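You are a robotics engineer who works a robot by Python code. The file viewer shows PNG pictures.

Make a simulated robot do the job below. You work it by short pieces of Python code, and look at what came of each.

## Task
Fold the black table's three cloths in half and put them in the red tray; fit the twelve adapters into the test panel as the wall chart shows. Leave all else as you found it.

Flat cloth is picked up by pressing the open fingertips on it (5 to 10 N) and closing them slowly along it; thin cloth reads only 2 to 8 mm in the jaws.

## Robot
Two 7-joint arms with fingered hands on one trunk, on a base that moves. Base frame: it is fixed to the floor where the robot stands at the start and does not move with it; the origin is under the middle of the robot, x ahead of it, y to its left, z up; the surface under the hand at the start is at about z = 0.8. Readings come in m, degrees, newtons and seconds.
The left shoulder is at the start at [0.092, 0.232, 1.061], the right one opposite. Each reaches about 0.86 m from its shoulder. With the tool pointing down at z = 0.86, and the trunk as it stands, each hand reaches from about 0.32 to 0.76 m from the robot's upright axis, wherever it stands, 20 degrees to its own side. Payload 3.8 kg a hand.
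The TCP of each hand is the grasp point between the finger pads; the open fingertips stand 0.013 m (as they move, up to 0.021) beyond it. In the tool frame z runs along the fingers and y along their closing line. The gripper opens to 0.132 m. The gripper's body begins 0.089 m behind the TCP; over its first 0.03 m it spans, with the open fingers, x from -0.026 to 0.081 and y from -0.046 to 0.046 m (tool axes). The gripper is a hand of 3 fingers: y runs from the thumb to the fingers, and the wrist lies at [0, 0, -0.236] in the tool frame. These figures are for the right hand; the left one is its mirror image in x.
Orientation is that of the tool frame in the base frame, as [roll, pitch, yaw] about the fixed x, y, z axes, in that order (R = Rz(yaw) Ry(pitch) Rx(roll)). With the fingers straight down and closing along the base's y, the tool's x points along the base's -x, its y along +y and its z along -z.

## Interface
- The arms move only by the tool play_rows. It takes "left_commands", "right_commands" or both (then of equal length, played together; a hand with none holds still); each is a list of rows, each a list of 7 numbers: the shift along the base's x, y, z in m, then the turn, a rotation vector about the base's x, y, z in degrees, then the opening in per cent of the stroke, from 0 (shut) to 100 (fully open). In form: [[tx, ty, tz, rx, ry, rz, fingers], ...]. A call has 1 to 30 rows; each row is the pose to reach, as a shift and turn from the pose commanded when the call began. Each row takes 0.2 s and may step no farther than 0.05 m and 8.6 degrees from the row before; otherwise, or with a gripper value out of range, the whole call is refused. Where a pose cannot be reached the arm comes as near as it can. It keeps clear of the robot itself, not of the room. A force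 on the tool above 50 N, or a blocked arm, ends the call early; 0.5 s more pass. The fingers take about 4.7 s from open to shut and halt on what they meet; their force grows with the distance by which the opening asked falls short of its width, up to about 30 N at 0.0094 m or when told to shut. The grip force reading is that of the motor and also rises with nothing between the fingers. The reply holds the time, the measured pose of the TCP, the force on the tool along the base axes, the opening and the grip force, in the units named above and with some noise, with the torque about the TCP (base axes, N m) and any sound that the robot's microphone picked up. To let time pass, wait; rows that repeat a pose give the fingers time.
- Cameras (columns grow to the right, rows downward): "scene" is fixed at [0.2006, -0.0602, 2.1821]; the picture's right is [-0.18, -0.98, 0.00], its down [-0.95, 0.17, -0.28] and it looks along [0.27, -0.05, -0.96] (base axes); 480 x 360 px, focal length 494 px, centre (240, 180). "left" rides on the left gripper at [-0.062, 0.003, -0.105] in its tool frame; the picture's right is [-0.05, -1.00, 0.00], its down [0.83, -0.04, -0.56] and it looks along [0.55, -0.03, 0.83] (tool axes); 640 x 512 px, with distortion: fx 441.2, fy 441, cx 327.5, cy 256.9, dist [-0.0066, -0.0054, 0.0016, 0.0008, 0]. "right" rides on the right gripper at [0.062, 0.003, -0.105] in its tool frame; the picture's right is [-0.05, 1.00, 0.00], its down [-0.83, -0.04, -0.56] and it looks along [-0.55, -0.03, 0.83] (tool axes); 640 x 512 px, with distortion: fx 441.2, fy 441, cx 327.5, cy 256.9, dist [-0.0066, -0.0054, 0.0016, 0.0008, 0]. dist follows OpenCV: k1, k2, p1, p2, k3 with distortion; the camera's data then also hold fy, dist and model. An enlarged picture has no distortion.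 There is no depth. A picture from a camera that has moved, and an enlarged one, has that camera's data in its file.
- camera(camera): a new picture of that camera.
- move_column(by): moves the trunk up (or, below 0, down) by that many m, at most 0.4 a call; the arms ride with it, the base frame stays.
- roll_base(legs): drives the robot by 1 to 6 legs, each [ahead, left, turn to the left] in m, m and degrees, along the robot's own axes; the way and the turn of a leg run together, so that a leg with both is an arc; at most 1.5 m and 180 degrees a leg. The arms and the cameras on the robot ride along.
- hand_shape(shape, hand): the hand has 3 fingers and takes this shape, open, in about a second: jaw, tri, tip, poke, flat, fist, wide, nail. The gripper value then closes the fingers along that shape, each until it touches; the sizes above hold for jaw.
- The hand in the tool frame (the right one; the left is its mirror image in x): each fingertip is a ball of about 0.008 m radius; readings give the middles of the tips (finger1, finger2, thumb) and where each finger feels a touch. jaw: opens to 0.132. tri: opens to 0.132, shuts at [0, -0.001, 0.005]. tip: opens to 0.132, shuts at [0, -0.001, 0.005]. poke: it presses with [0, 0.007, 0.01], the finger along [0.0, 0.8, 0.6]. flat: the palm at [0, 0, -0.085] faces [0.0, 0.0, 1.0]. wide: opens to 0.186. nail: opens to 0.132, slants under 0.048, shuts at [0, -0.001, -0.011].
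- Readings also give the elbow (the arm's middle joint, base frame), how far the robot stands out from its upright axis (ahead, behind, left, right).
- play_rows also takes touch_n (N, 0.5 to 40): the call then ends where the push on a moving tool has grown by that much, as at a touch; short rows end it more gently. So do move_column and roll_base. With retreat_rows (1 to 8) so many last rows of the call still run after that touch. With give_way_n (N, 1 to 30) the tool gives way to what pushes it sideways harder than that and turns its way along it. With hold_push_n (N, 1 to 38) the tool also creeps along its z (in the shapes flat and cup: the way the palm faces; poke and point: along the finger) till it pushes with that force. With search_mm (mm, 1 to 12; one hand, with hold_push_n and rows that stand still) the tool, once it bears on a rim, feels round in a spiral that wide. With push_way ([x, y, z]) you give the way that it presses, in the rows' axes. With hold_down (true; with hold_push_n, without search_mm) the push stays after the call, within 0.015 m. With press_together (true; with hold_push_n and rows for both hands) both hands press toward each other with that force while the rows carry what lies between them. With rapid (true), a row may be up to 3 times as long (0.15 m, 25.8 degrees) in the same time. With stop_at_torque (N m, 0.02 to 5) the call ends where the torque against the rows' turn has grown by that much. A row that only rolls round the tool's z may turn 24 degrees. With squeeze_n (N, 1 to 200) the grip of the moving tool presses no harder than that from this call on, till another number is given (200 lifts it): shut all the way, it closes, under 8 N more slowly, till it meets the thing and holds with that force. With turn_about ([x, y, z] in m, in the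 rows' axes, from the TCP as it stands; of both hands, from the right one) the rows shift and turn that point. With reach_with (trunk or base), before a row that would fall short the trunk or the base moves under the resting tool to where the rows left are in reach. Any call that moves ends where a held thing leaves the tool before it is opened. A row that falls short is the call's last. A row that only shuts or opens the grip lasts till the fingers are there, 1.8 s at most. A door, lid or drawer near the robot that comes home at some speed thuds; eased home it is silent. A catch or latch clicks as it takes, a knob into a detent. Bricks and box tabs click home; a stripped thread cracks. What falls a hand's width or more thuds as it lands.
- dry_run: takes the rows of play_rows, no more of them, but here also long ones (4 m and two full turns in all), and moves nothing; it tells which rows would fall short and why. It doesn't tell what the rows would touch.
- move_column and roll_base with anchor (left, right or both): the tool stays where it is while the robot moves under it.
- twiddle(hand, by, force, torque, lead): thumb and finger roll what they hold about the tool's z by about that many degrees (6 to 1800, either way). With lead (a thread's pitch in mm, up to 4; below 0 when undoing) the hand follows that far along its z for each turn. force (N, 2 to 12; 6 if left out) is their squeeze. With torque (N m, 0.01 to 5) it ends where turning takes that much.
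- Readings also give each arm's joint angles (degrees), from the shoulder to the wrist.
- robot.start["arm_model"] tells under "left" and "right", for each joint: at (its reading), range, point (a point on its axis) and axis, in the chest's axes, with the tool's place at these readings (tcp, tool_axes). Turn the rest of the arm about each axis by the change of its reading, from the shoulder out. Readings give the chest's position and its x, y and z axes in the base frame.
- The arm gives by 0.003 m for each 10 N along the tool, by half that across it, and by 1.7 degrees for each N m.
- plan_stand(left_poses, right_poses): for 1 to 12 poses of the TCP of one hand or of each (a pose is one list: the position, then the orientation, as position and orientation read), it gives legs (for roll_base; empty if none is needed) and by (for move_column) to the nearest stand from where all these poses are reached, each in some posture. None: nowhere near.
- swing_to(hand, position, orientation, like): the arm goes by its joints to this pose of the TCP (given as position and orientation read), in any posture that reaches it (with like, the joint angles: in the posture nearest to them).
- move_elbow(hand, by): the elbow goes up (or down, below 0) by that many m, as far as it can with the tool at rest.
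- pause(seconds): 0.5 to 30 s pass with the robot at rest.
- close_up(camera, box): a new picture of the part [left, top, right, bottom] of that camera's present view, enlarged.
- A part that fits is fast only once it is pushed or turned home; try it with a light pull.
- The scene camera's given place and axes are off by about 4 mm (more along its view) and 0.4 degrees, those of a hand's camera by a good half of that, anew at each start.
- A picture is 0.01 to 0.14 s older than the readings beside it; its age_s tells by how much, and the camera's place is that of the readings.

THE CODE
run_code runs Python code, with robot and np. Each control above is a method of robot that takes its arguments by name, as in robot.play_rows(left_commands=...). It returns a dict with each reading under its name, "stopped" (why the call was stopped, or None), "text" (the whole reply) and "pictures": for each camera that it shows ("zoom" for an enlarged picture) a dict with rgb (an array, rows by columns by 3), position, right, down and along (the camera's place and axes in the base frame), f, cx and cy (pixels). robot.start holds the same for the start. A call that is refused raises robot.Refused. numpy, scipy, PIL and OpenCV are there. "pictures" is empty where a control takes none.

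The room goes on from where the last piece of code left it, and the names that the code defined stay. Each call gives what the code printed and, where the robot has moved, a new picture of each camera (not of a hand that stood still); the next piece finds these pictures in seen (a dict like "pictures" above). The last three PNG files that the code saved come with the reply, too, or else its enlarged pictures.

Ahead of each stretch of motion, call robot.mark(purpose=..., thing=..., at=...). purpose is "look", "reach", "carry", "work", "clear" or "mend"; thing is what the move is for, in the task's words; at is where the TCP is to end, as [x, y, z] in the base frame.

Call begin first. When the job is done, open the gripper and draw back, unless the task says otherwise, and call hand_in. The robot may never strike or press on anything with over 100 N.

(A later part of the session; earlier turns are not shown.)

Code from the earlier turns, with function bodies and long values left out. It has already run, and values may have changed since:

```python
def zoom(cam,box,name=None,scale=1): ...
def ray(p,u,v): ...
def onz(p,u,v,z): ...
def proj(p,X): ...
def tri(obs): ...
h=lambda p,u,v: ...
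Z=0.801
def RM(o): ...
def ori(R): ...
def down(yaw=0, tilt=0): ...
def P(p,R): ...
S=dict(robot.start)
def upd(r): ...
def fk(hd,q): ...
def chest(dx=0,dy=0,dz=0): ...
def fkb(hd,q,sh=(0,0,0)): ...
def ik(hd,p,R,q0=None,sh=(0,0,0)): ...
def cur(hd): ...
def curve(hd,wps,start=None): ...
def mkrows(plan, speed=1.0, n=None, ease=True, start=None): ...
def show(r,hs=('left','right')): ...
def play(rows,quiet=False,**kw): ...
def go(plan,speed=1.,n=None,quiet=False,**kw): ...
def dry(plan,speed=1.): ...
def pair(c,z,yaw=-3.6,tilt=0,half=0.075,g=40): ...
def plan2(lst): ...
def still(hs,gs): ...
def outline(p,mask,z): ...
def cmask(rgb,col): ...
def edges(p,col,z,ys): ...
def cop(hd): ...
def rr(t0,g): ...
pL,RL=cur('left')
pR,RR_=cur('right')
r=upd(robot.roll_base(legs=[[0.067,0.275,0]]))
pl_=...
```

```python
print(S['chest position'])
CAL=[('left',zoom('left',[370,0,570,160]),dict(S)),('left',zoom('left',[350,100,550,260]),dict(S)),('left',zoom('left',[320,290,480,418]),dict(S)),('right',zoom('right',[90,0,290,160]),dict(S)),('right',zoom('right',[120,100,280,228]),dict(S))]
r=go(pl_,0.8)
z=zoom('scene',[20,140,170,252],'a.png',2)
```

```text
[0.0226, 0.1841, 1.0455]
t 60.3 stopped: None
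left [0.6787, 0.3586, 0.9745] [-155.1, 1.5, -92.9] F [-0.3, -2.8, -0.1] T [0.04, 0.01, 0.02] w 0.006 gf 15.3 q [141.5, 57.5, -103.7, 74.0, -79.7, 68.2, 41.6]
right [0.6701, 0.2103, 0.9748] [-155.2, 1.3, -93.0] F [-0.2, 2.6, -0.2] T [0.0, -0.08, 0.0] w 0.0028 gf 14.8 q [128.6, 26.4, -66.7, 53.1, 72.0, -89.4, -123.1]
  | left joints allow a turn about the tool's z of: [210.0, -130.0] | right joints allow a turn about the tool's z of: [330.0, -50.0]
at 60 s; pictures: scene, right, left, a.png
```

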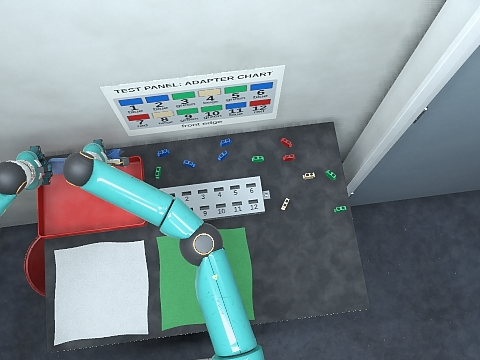

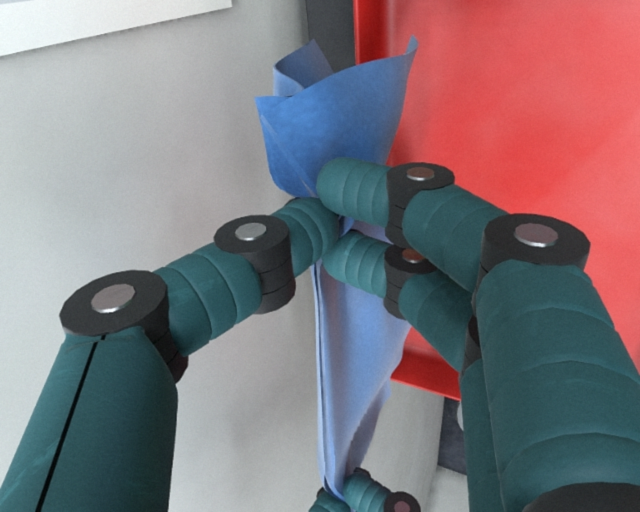

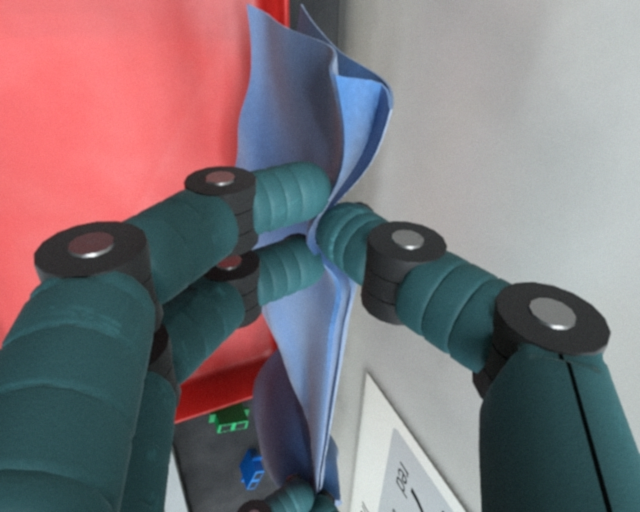

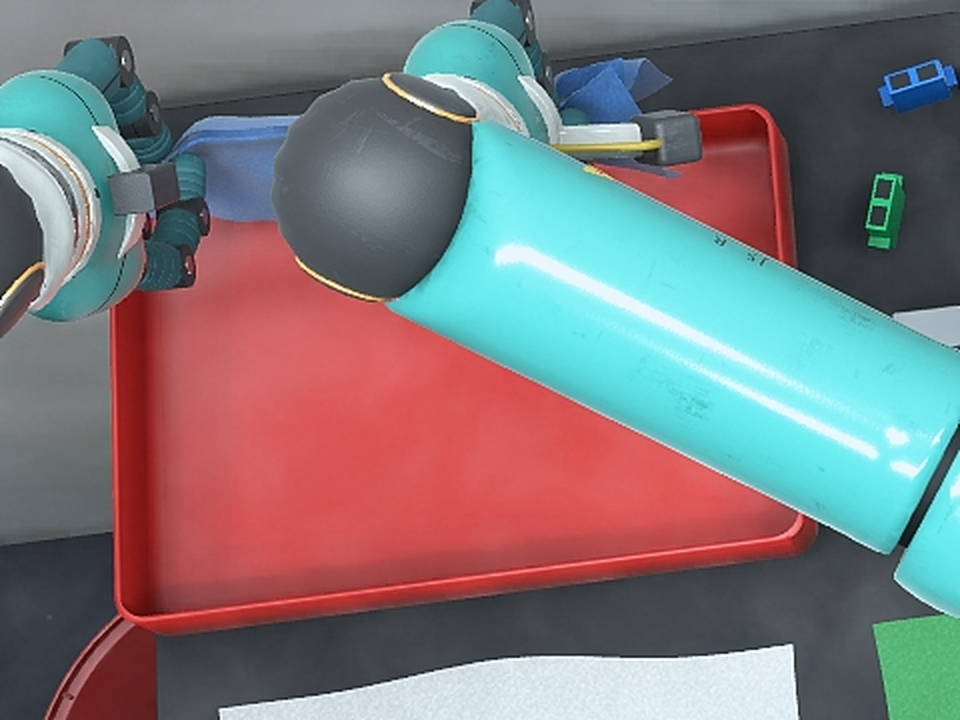

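```python
def totool(hd,X,St=None):
    St=St or S
    return RM(St[hd+'_orientation']).inv().apply(np.array(X)-St[hd+'_position'])
def ontoolx(hd,p,u,v,x):
    o,d=ray(p,u,v);R=RM(S[hd+'_orientation']);o=R.inv().apply(o-S[hd+'_position']);d=R.inv().apply(d)
    return o+d*(x-o[0])/d[0]
print([ontoolx('right',seen['right'],*uv,x) for uv,x in [((421,174),.023),((537,234),.024),((250,231),.011),((112,298),.012)]])
def tp(x,z,t,g=0,half=0.074,y=0.287): return pair((x,y),z,yaw=-3.3,tilt=t,half=half,g=g)
r=go(plan2([tp(.658,.942,20),tp(.643,.917,18),tp(.62,.893,17)]),n=7)
z=zoom('scene',[20,140,170,252],'a.png',2)
```

```text
[array([ 0.023 ,  0.0206, -0.0171]), array([ 0.024 ,  0.0339, -0.0447]), array([ 0.011 , -0.0176, -0.0171]), array([ 0.012 , -0.0395, -0.0412])]
t 62.9 stopped: None
left [0.6247, 0.3606, 0.8928] [-162.7, 1.1, -93.2] F [0.0, -1.7, 0.1] T [0.0, 0.06, 0.01] w 0.006 gf 14.6 q [136.6, 61.2, -105.0, 86.2, -80.5, 66.4, 48.2]
right [0.6151, 0.2129, 0.8928] [-162.8, 1.3, -93.2] F [0.1, 1.6, 0.1] T [0.02, 0.0, 0.01] w 0.0028 gf 15.1 q [119.6, 29.4, -65.9, 67.9, 73.2, -91.6, -113.4]
  | left joints allow a turn about the tool's z of: [220.0, -130.0] | right joints allow a turn about the tool's z of: [300.0, -60.0]
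at 63 s; pictures: scene, right, left, a.png
```

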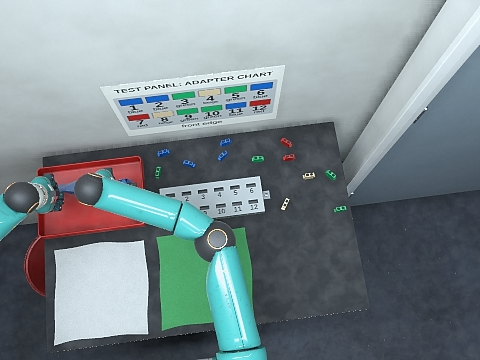

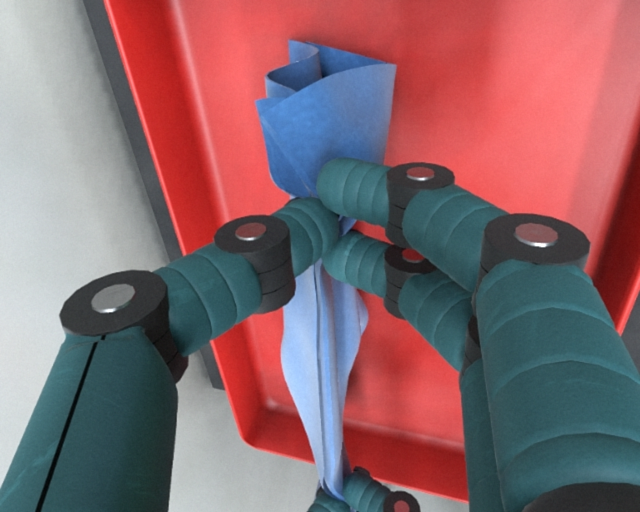

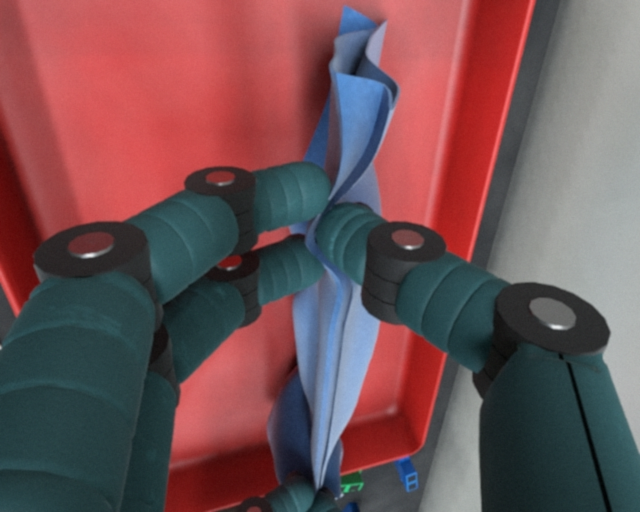

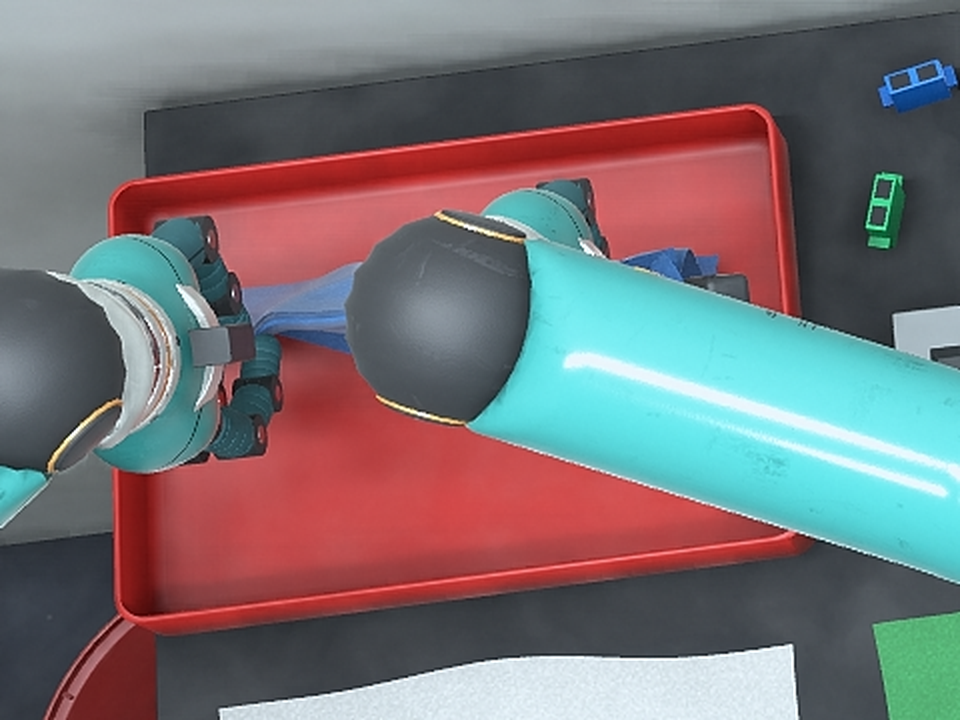

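```python
pl,pr=seen['left'],seen['right']
print([onz(pl,*uv,.806)[:2] for uv in [(345,7),(386,21),(380,300)]],[onz(pr,*uv,.806)[:2] for uv in [(289,40),(282,360)]])
print('rim',[onz(pl,*uv,.838)[:2] for uv in [(0,280),(25,340),(530,10),(425,440)]],[onz(pr,*uv,.838)[:2] for uv in [(640,290),(620,335),(108,10),(243,440)]])
r=go(plan2([tp(.585,.86,15),tp(.56,.838,13),tp(.55,.829,12)]),n=7,touch_n=6)
z=zoom('scene',[20,140,170,252],'a.png',2)
```

```text
[array([0.6582, 0.4079]), array([0.6761, 0.4024]), array([0.6827, 0.2536])] [array([0.6549, 0.1761]), array([0.6941, 0.3729])]
rim [array([0.5177, 0.329 ]), array([0.5157, 0.3001]), array([0.7196, 0.4074]), array([0.7092, 0.148 ])] [array([0.5174, 0.2639]), array([0.5187, 0.287 ]), array([0.7115, 0.1566]), array([0.7213, 0.4267])]
t 67.4 stopped: stopped in row 7 (right hand): the force on the tool changed by as much as was asked; the commanded pose now lies on the row's line, as far along as the tool got
left [0.5582, 0.3613, 0.8334] [-168.0, 0.6, -93.2] F [-0.2, -1.5, 0.1] T [0.02, 0.0, 0.0] w 0.005 gf 15.0 q [134.4, 65.0, -108.6, 99.9, -83.0, 62.7, 57.0]
right [0.5511, 0.2139, 0.8339] [-167.7, 0.7, -93.1] F [-0.1, 1.3, -0.2] T [0.01, -0.03, 0.0] w 0.0027 gf 15.2 q [112.5, 31.5, -66.4, 82.0, 73.4, -93.1, -103.5]
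  | left joints allow a turn about the tool's z of: [230.0, -120.0] | right joints allow a turn about the tool's z of: [290.0, -70.0] | stopped in row 7 (right hand): the force on the tool changed by as much as was asked; the commanded pose now lies on the row's line, as far along as the tool got
at 68 s; pictures: scene, right, left, a.png
```

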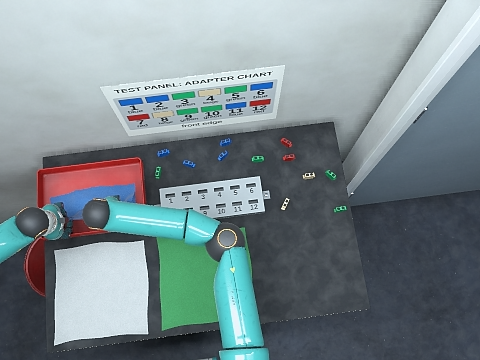

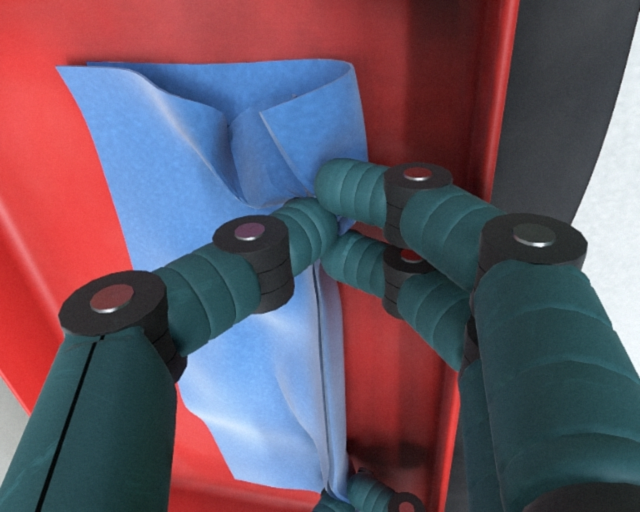

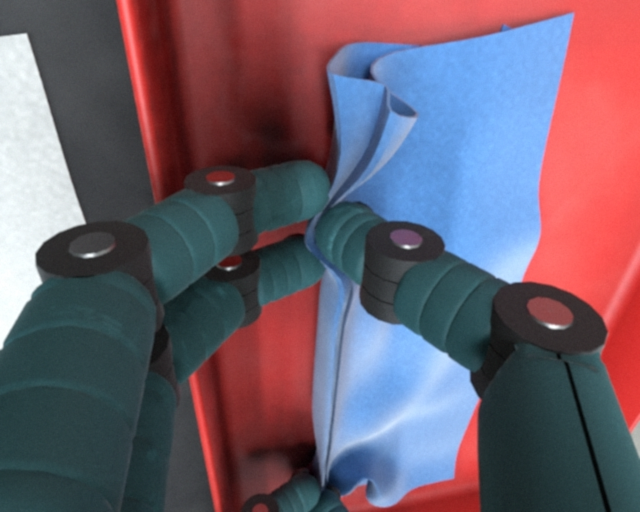

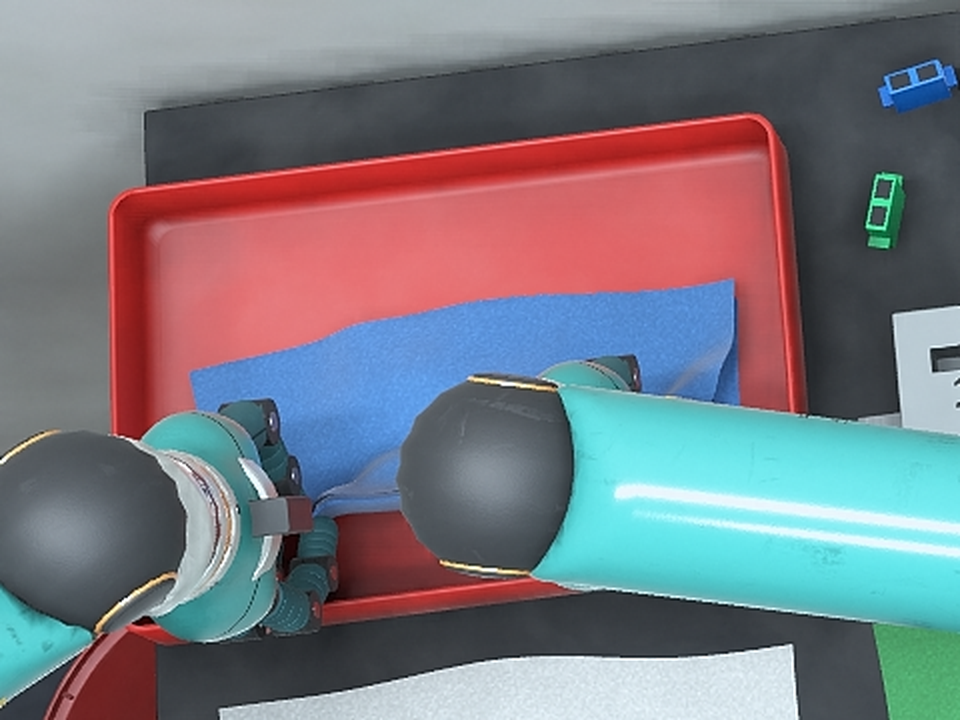

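```python
robot.mark(purpose='mend',thing='blue cloth',at=[0.675,0.287,0.826])
r=go(plan2([tp(.558,.88,8),tp(.545,.935,3)]),n=6)
z=zoom('scene',[20,140,170,252],'a.png',2)
```

```text
t 69.3 stopped: None
left [0.5498, 0.3606, 0.9352] [-176.8, 0.1, -93.3] F [0.0, -1.6, 0.1] T [0.04, 0.02, 0.01] w 0.0049 gf 14.8 q [141.8, 64.0, -103.5, 88.6, -66.6, 80.8, 45.5]
right [0.5408, 0.2126, 0.9346] [-176.9, 0.1, -93.4] F [0.1, 1.5, -0.2] T [-0.03, 0.0, 0.0] w 0.0027 gf 15.4 q [124.1, 30.8, -64.2, 70.0, 89.6, -102.5, -109.8]
  | left joints allow a turn about the tool's z of: [220.0, -130.0] | right joints allow a turn about the tool's z of: [280.0, -60.0]
at 70 s; pictures: scene, right, left, a.png
```

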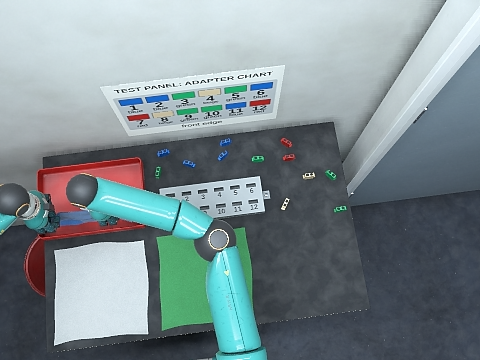

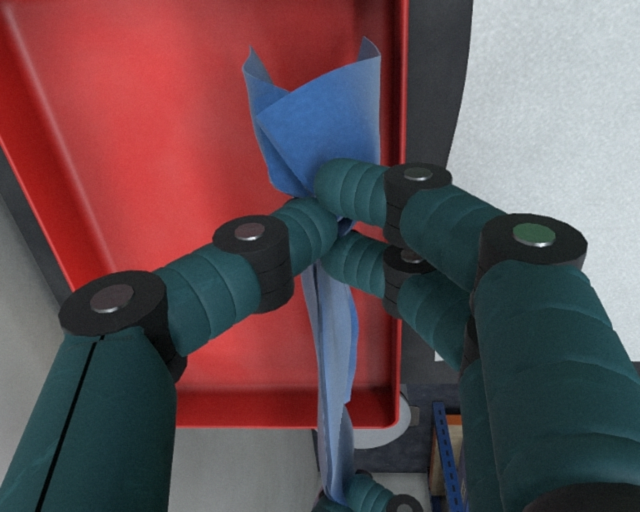

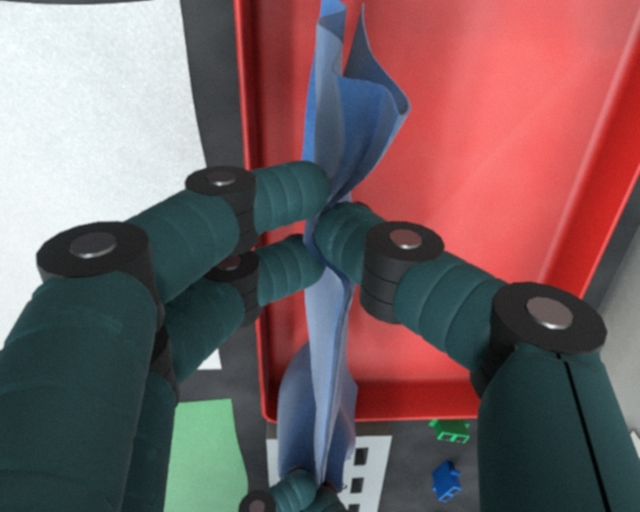

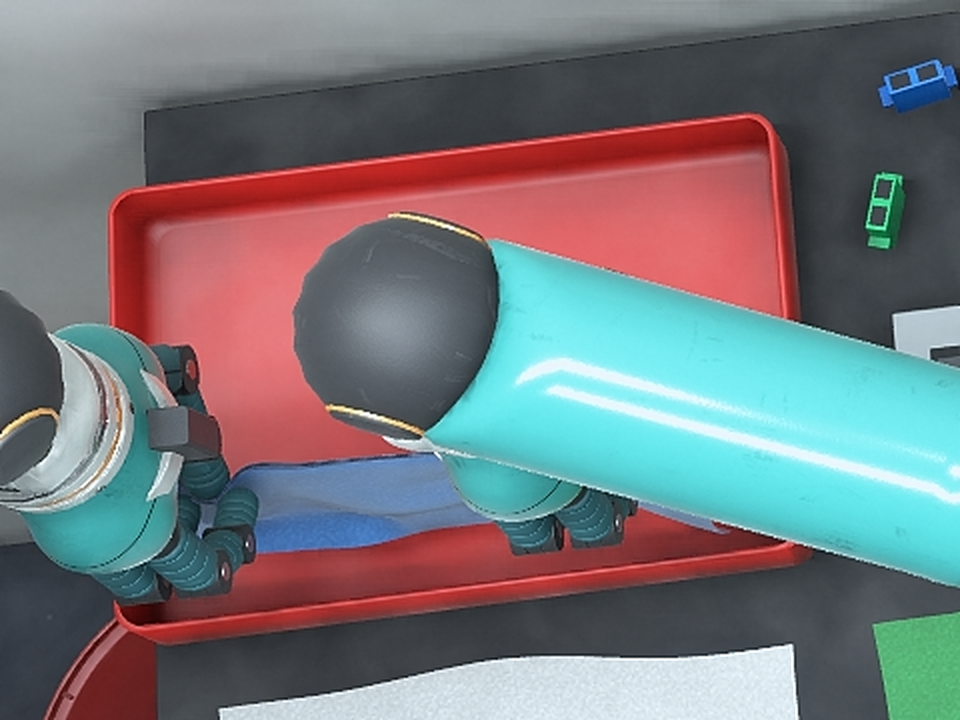

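```python
r=go(plan2([tp(.555,.921,3),tp(.585,.908,6),tp(.63,.868,15),tp(.665,.836,23)]),n=9)
z=zoom('scene',[20,140,170,252],'a.png',2)
```

```text
t 72.4 stopped: None
left [0.6697, 0.3608, 0.8356] [-157.1, 1.1, -93.1] F [0.0, -2.0, 0.2] T [0.01, 0.07, 0.02] w 0.0049 gf 14.8 q [130.5, 56.5, -108.0, 80.2, -87.0, 55.5, 49.7]
right [0.6615, 0.2135, 0.8363] [-157.0, 1.1, -93.0] F [-0.2, 2.0, -0.1] T [-0.02, -0.06, 0.0] w 0.0027 gf 14.5 q [116.8, 26.1, -72.2, 60.3, 67.7, -80.1, -115.9]
  | left joints allow a turn about the tool's z of: [220.0, -120.0] | right joints allow a turn about the tool's z of: [340.0, -60.0]
at 72 s; pictures: scene, right, left, a.png
```

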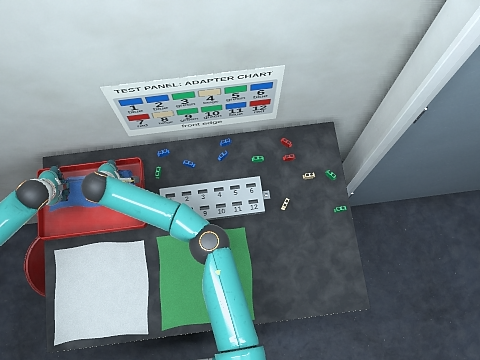

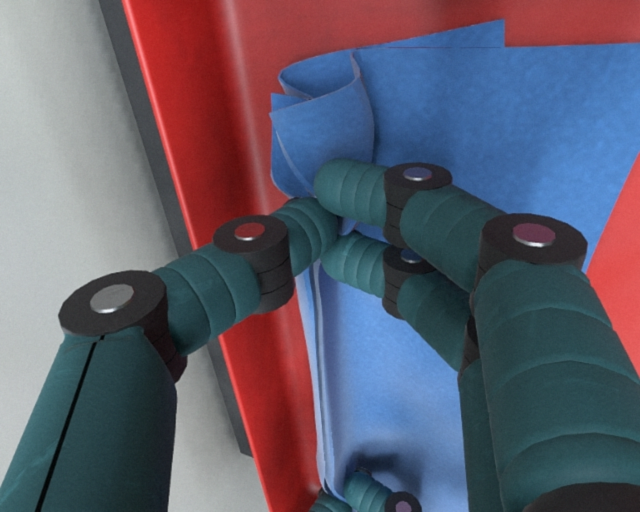

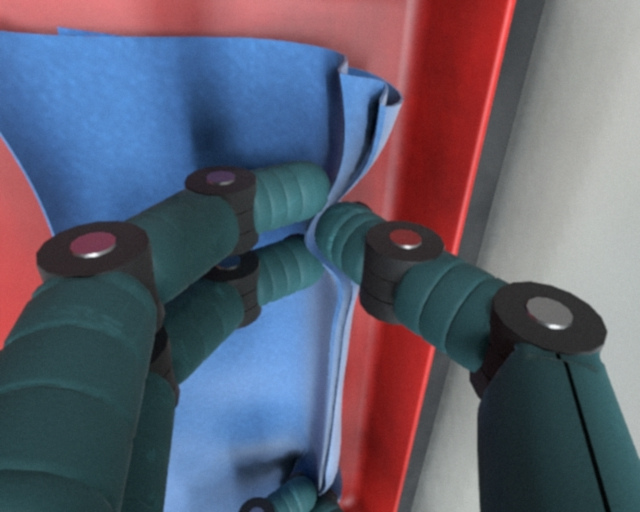

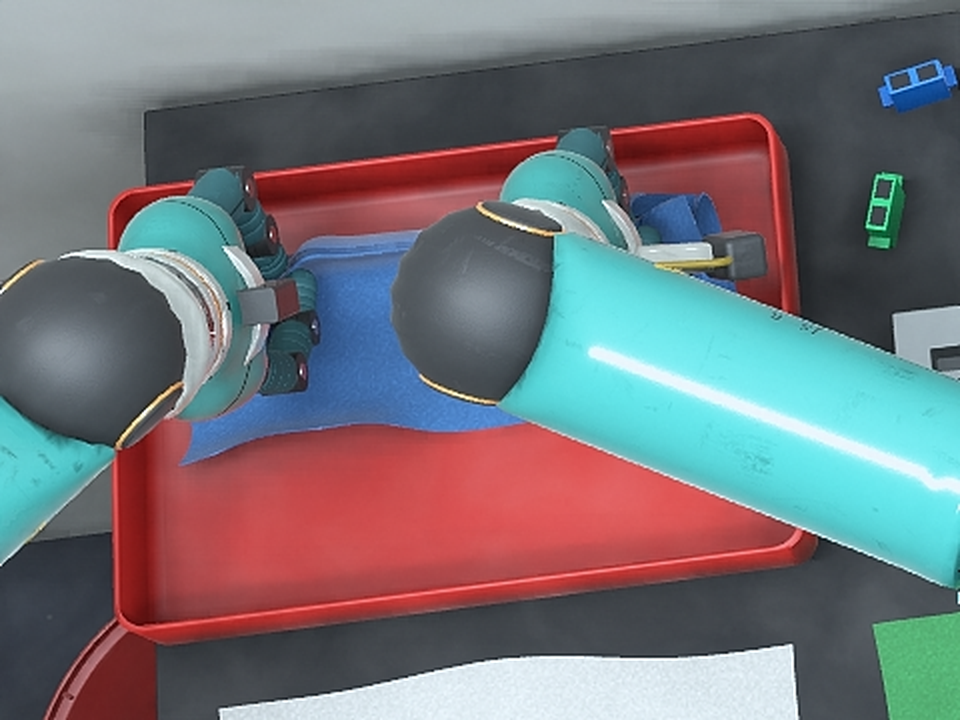

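```python
r=go(plan2([tp(.625,.90,14),tp(.56,.965,6),tp(.475,.972,0),tp(.462,.945,0)]),n=11)
z=zoom('scene',[20,140,170,252],'a.png',2)
```

```text
t 75.1 stopped: None
left [0.4657, 0.3613, 0.9458] [180.0, 0.1, -93.2] F [0.0, -0.5, 0.5] T [-0.03, 0.01, 0.0] w 0.0048 gf 14.9 q [146.4, 72.0, -103.0, 106.1, -64.0, 82.6, 55.2]
right [0.4571, 0.213, 0.9449] [-180.0, -0.1, -93.4] F [0.1, 0.6, 0.0] T [0.01, 0.01, 0.0] w 0.0027 gf 15.0 q [127.5, 37.0, -68.3, 88.5, 101.3, -100.0, -95.1]
  | left joints allow a turn about the tool's z of: [230.0, -130.0] | right joints allow a turn about the tool's z of: [290.0, -70.0]
at 75 s; pictures: scene, right, left, a.png
```

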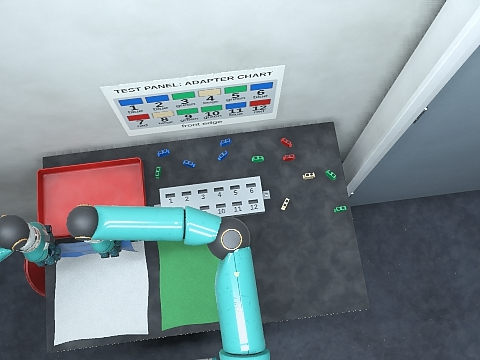

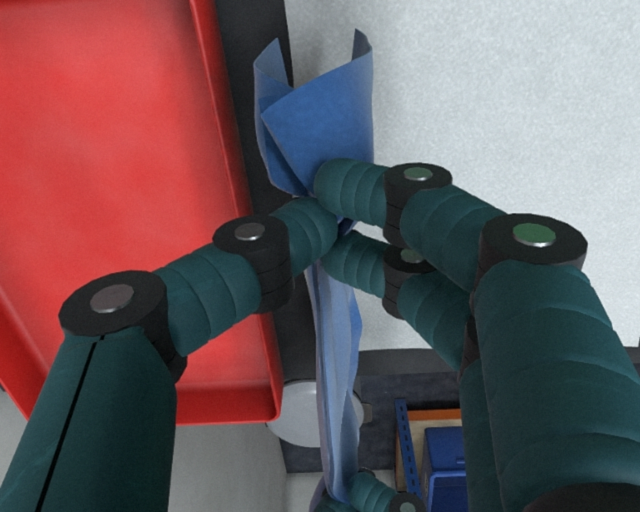

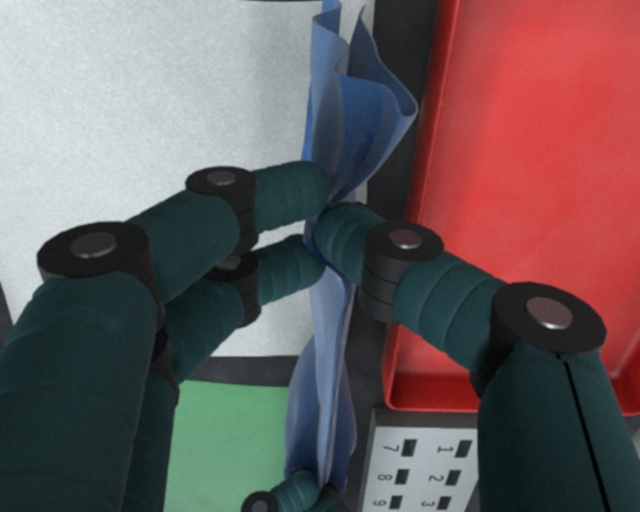

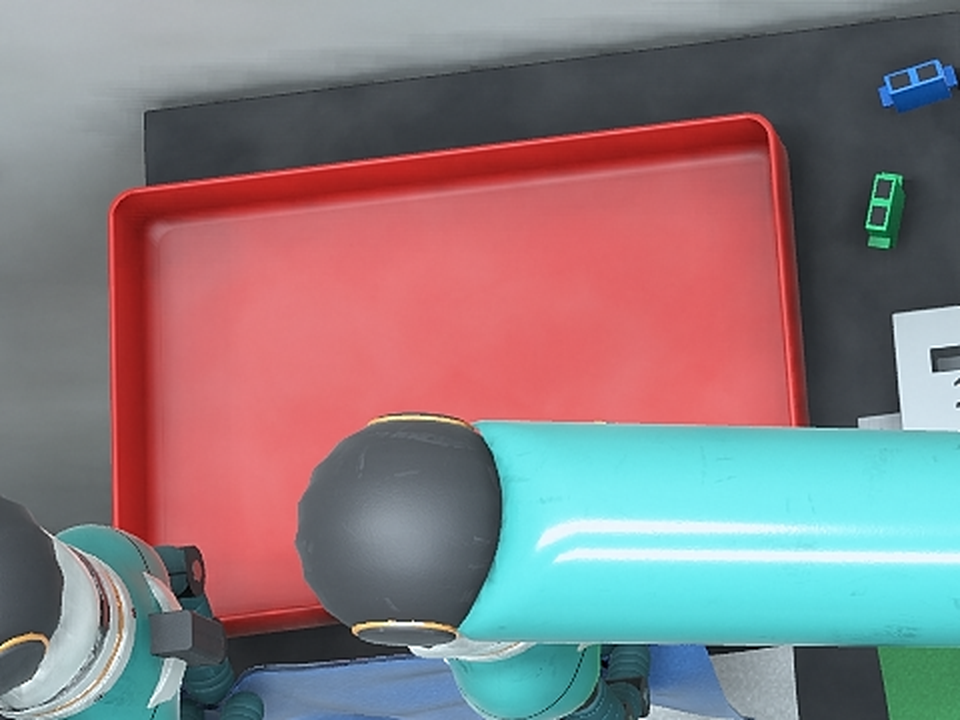

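```python
LAY=lambda dz=0,x=.672:[tp(.50,.915,4),tp(.545,.88,10),tp(.59,.856+dz*.5,17),tp(.635,.836+dz,23),tp(x,.825+dz,27)]
r=go(plan2(LAY()),n=13)
z=zoom('scene',[20,140,170,252],'a.png',2)
```

```text
t 78.9 stopped: None
left [0.677, 0.3607, 0.8249] [-152.9, 1.4, -92.8] F [0.2, -2.6, 0.4] T [0.03, 0.12, 0.03] w 0.0048 gf 15.3 q [129.2, 56.9, -108.5, 82.8, -94.2, 51.9, 55.5]
right [0.6677, 0.213, 0.8252] [-153.1, 1.6, -92.6] F [-0.4, 2.5, 0.0] T [-0.02, -0.08, 0.0] w 0.0027 gf 14.9 q [118.7, 28.1, -80.1, 63.9, 68.9, -73.5, -111.0]
  | left joints allow a turn about the tool's z of: [220.0, -110.0] | right joints allow a turn about the tool's z of: [340.0, -60.0]
at 79 s; pictures: scene, right, left, a.png
```

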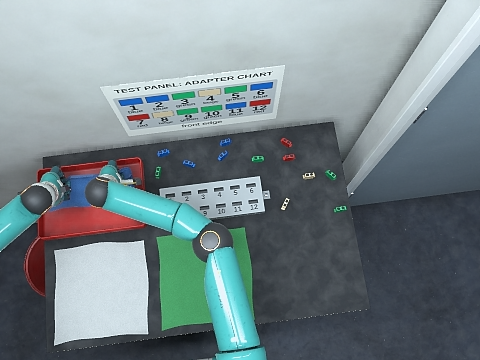

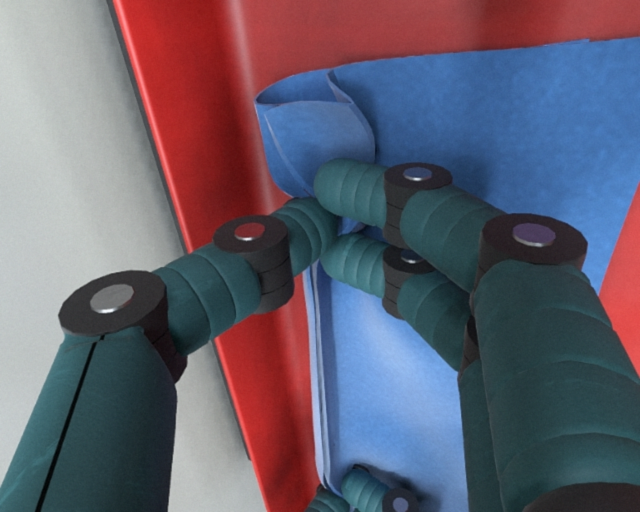

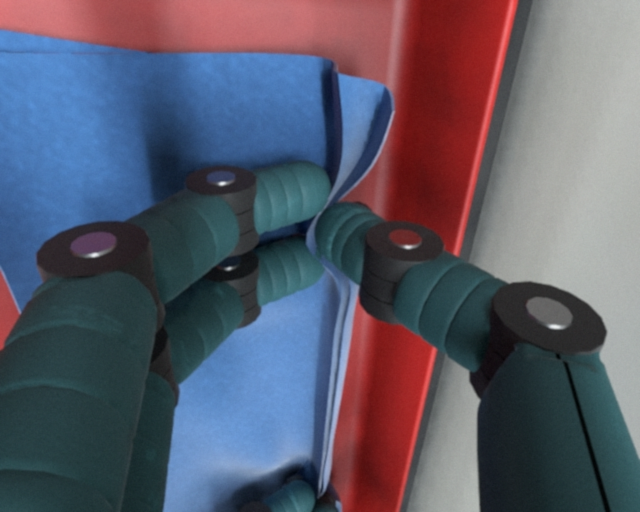

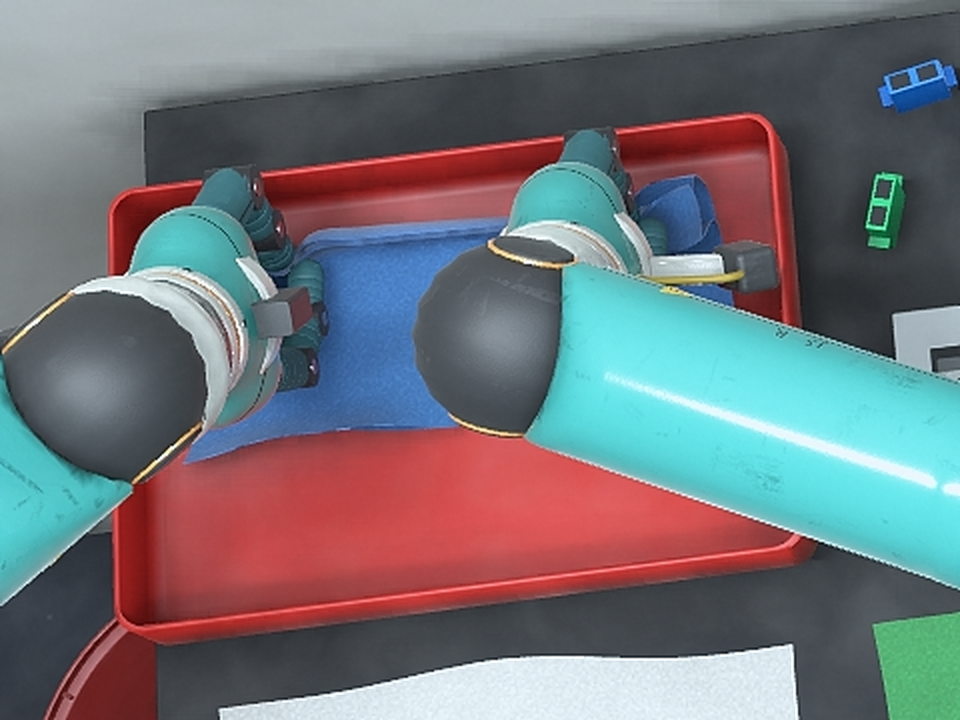

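```python
robot.mark(purpose='clear',thing='blue cloth',at=[0.62,0.287,0.92])
r=go(plan2([tp(.670,.826,27,g=14)]),n=3,quiet=True)
r=go(plan2([tp(.670,.85,26,g=18),tp(.655,.895,20,g=30),tp(.60,.94,10,g=45)]),n=7)
z=zoom('scene',[20,140,170,252],'a.png',2)
```

```text
t 82.0 stopped: None
left [0.6036, 0.3608, 0.94] [-170.3, 0.5, -93.2] F [0.3, -0.1, -0.1] T [0.01, 0.05, 0.01] w 0.0585 gf 0.1 q [140.4, 60.4, -103.1, 80.3, -70.7, 77.5, 41.9]
right [0.5952, 0.2138, 0.9406] [-169.6, 0.6, -93.2] F [-0.2, 0.2, -0.1] T [-0.04, -0.04, 0.0] w 0.058 gf 0.1 q [128.6, 29.6, -71.8, 61.6, 88.1, -94.5, -116.6]
  | left joints allow a turn about the tool's z of: [210.0, -140.0] | right joints allow a turn about the tool's z of: [290.0, -50.0]
at 82 s; pictures: scene, right, left, a.png
```

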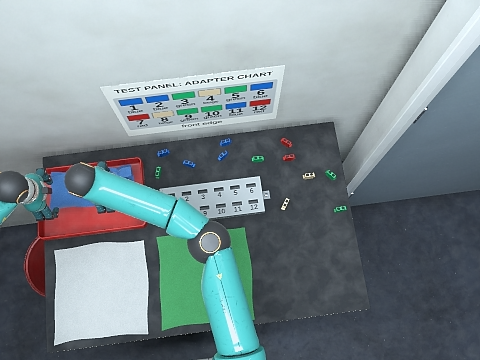

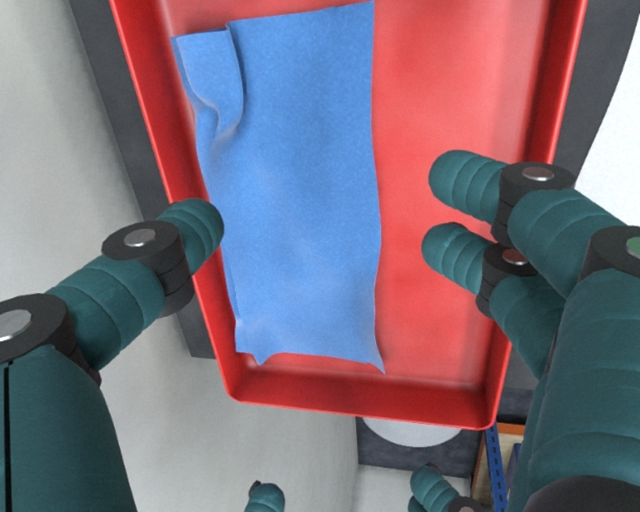

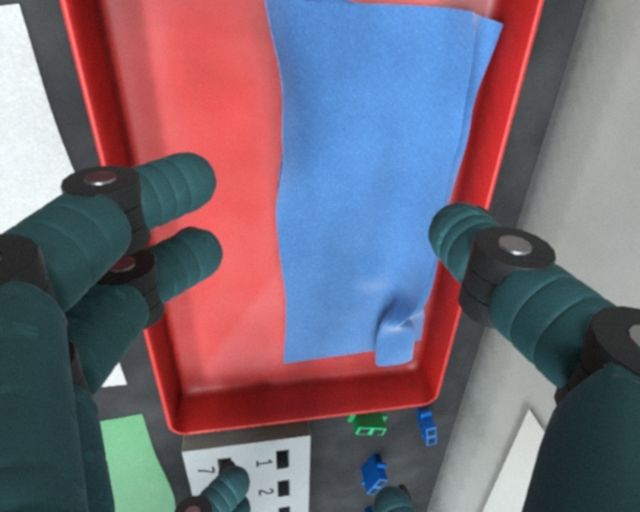

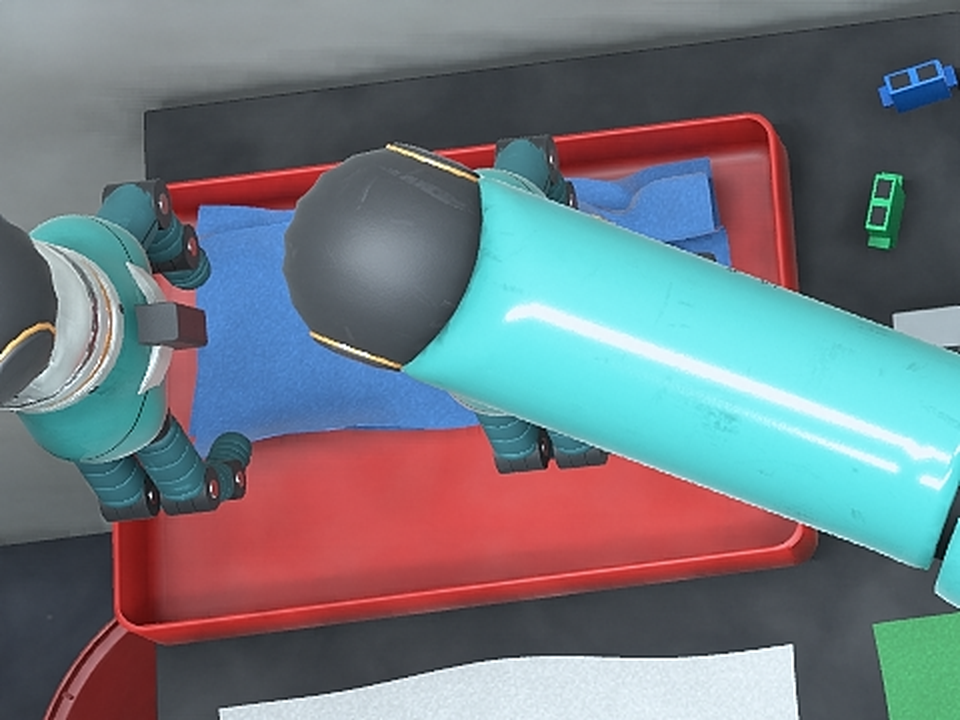

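```python
a=zoom('right',[150,0,400,200],'a.png');b=zoom('right',[210,260,410,420],'b.png');c=zoom('left',[260,260,460,420],'c.png')
pl,pr=seen['left'],seen['right']
print([onz(pr,*uv,.808)[:2] for uv in [(374,0),(171,37),(384,373),(236,350)]])
```

```text
[array([0.5932, 0.1684]), array([0.6991, 0.1748]), array([0.5981, 0.4211]), array([0.7176, 0.4055])]
at 82 s; pictures: a.png, b.png, c.png
```

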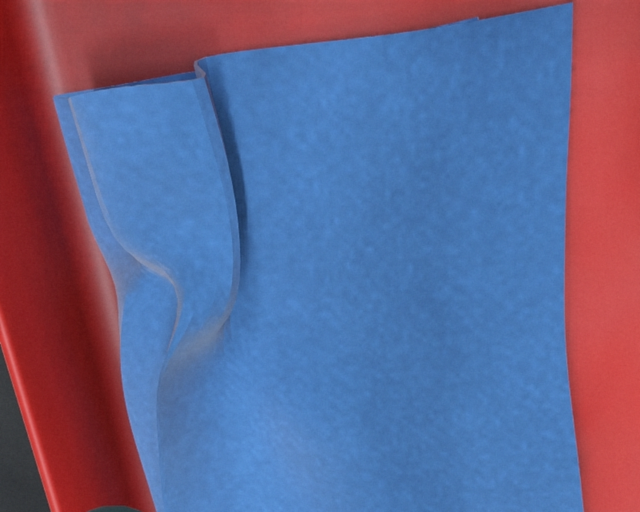

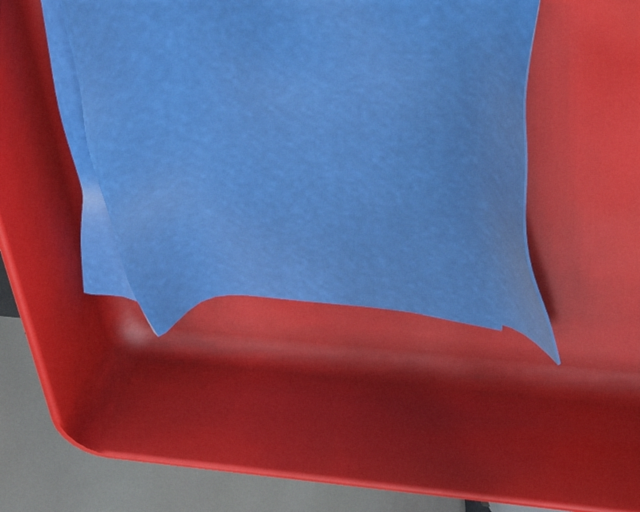

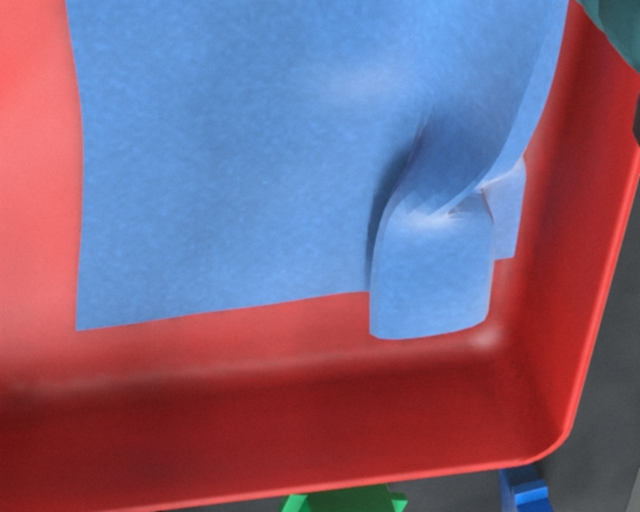

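```python
robot.mark(purpose='reach',thing='white cloth',at=[0.357,0.295,0.815])
r=go(plan2([pair((0.358,0.295),0.90,yaw=-4,tilt=-1.5,g=50,half=0.078)]))
pl,pr=seen['left'],seen['right']
z=zoom('scene',[30,225,180,350],'a.png',2)
```

```text
t 83.9 stopped: None
left [0.3637, 0.3729, 0.8997] [178.9, 0.0, -94.0] F [0.0, -0.1, 0.0] T [0.01, -0.01, 0.0] w 0.0655 gf 0.0 q [146.3, 81.8, -104.4, 130.5, -68.3, 76.9, 68.0]
right [0.3516, 0.2175, 0.8988] [178.3, -0.1, -94.1] F [0.1, 0.2, -0.1] T [-0.05, 0.02, 0.0] w 0.0655 gf 0.1 q [123.2, 37.3, -67.9, 110.4, 101.9, -95.2, -74.3]
  | left joints allow a turn about the tool's z of: [240.0, -110.0] | right joints allow a turn about the tool's z of: [270.0, -100.0]
at 84 s; pictures: scene, right, left, a.png
```

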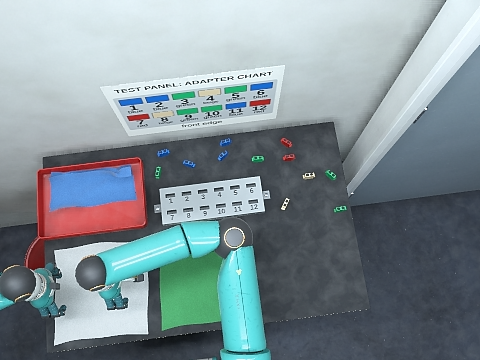

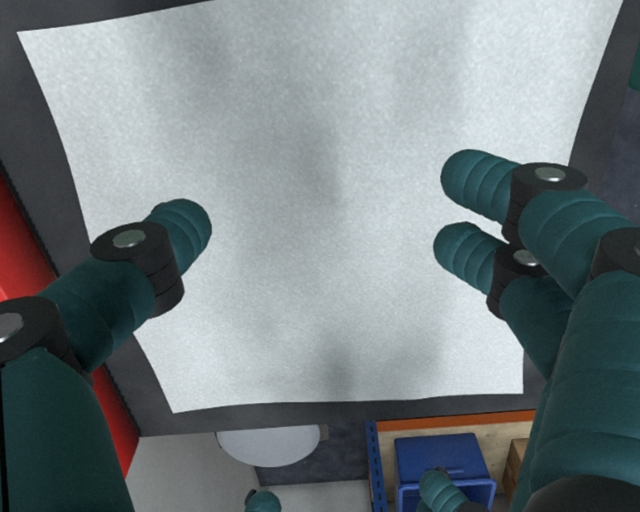

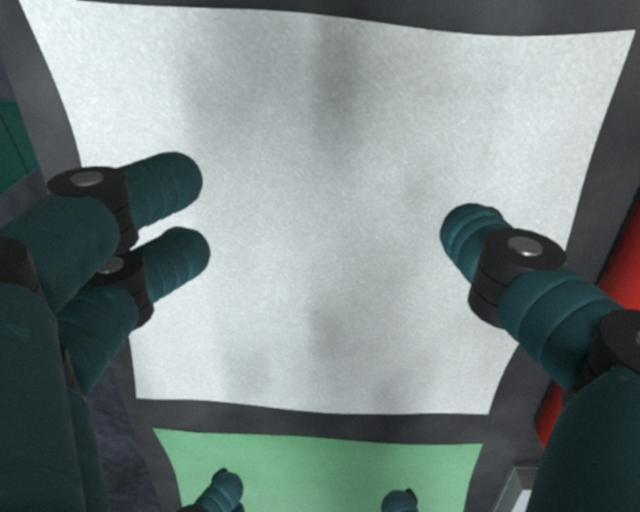

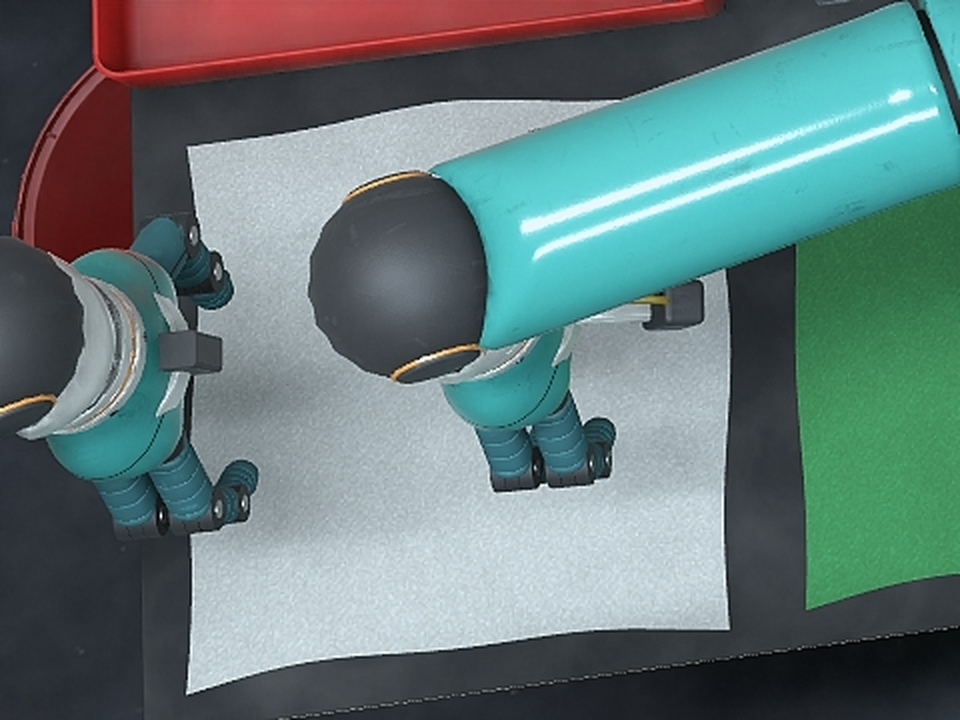

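```python
print('R corners',[onz(pr,*uv,Z)[:2] for uv in [(17,31),(173,412),(523,393)]])
print('L corners',[onz(pl,*uv,Z)[:2] for uv in [(636,29),(488,414),(136,398)]])
print('R',[onz(pr,*uv,Z)[:2] for uv in [(45,95),(65,150),(599,60),(578,130)]])
print('L',[onz(pl,*uv,Z)[:2] for uv in [(45,55),(70,120),(611,95),(595,150)]])
print('sc',[onz(*h(z,*uv),Z)[:2] for uv in [(188,146),(187,694),(730,630)]])
edges(z,'white',Z,[.4,.375,.3,.22,.19])
```

```text
R corners [array([0.7967, 0.1637]), array([0.8123, 0.5077]), array([0.4933, 0.4413])]
L corners [array([0.8027, 0.3915]), array([0.7839, 0.0546]), array([0.4761, 0.1451])]
R [array([0.7967, 0.1994]), array([0.8   , 0.2345]), array([0.49  , 0.2031]), array([0.493 , 0.2365])]
L [array([0.4921, 0.3879]), array([0.4939, 0.3572]), array([0.8007, 0.3554]), array([0.8024, 0.3206])]
sc [array([0.4844, 0.4161]), array([0.2316, 0.435 ]), array([0.2156, 0.1855])]
0.4 0.2352 0.4837 mid 0.3595
0.375 0.2358 0.4825 mid 0.3591
0.3 0.2292 0.4844 mid 0.3568
0.22 0.223 0.4714 mid 0.3472
0.19 0.2167 0.4296 mid 0.3232
y range 0.1636850360472864 0.5009581818962394
at 84 s; pictures: none, as the robot has not moved
```

```python
pl,pr=seen['left'],seen['right']
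print('R corners',[onz(pr,*uv,Z)[:2] for uv in [(17,31),(173,412),(523,393)]])
print('L corners',[onz(pl,*uv,Z)[:2] for uv in [(636,29),(488,414),(136,398)]])
print('R',[onz(pr,*uv,Z)[:2] for uv in [(45,95),(65,150),(599,60),(578,130)]])
print('L',[onz(pl,*uv,Z)[:2] for uv in [(45,55),(70,120),(611,95),(595,150)]])
```

```text
R corners [array([0.4698, 0.1618]), array([0.483 , 0.4047]), array([0.2357, 0.424 ])]
L corners [array([0.4878, 0.4105]), array([0.4723, 0.162 ]), array([0.2196, 0.1775])]
R [array([0.4703, 0.1874]), array([0.4726, 0.2123]), array([0.2288, 0.2045]), array([0.2323, 0.2352])]
L [array([0.2385, 0.4043]), array([0.24 , 0.376]), array([0.4862, 0.3841]), array([0.4869, 0.3588])]
at 84 s; pictures: none, as the robot has not moved
```

```python
r=go({'left':[([.3635,.381,.8145],down(85.6,-1.6),50)],'right':[([.3495,.207,.816],down(85.6,-1.1),50)]},n=6)
robot.mark(purpose='work',thing='white cloth',at=[0.357,0.294,0.812])
r=play(still(('left','right'),[50]*4),hold_push_n=11,squeeze_n=8)
print(cop('left'),cop('right'))
```

```text
t 85.6 stopped: None
left [0.3637, 0.3811, 0.8147] [178.2, 0.1, -94.4] F [0.0, -0.1, 0.4] T [0.02, 0.0, 0.02] w 0.0655 gf 0.1 q [136.5, 79.2, -110.4, 132.3, -80.9, 67.3, 70.5]
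right [0.3501, 0.2061, 0.816] [178.6, -0.1, -94.1] F [0.1, 0.2, -0.1] T [-0.04, 0.02, 0.0] w 0.0655 gf 0.0 q [114.8, 37.3, -73.8, 114.6, 91.4, -89.9, -73.5]
  | left joints allow a turn about the tool's z of: [240.0, -100.0] | right joints allow a turn about the tool's z of: [240.0, -90.0]
t 86.5 stopped: None
left [0.3633, 0.3804, 0.8126] [178.8, 0.0, -94.4] F [0.3, -0.1, 11.6] T [0.06, -0.19, 0.06] w 0.0652 gf 0.1 q [136.0, 79.1, -110.4, 132.7, -82.1, 66.8, 71.2]
right [0.3499, 0.2062, 0.8136] [178.8, 0.1, -94.1] F [0.3, -1.2, 11.4] T [-0.04, 0.01, 0.03] w 0.0657 gf 0.0 q [114.4, 37.3, -73.9, 114.6, 90.8, -89.7, -73.6]
  | right_touch: [-, -, [-0.0006, -0.0471, 0.0124]] | left joints allow a turn about the tool's z of: [240.0, -100.0] | right joints allow a turn about the tool's z of: [240.0, -90.0]
(np.float64(0.016), np.float64(0.0053)) (np.float64(-0.0012), np.float64(-0.0021))
at 87 s; pictures: scene, right, left
```

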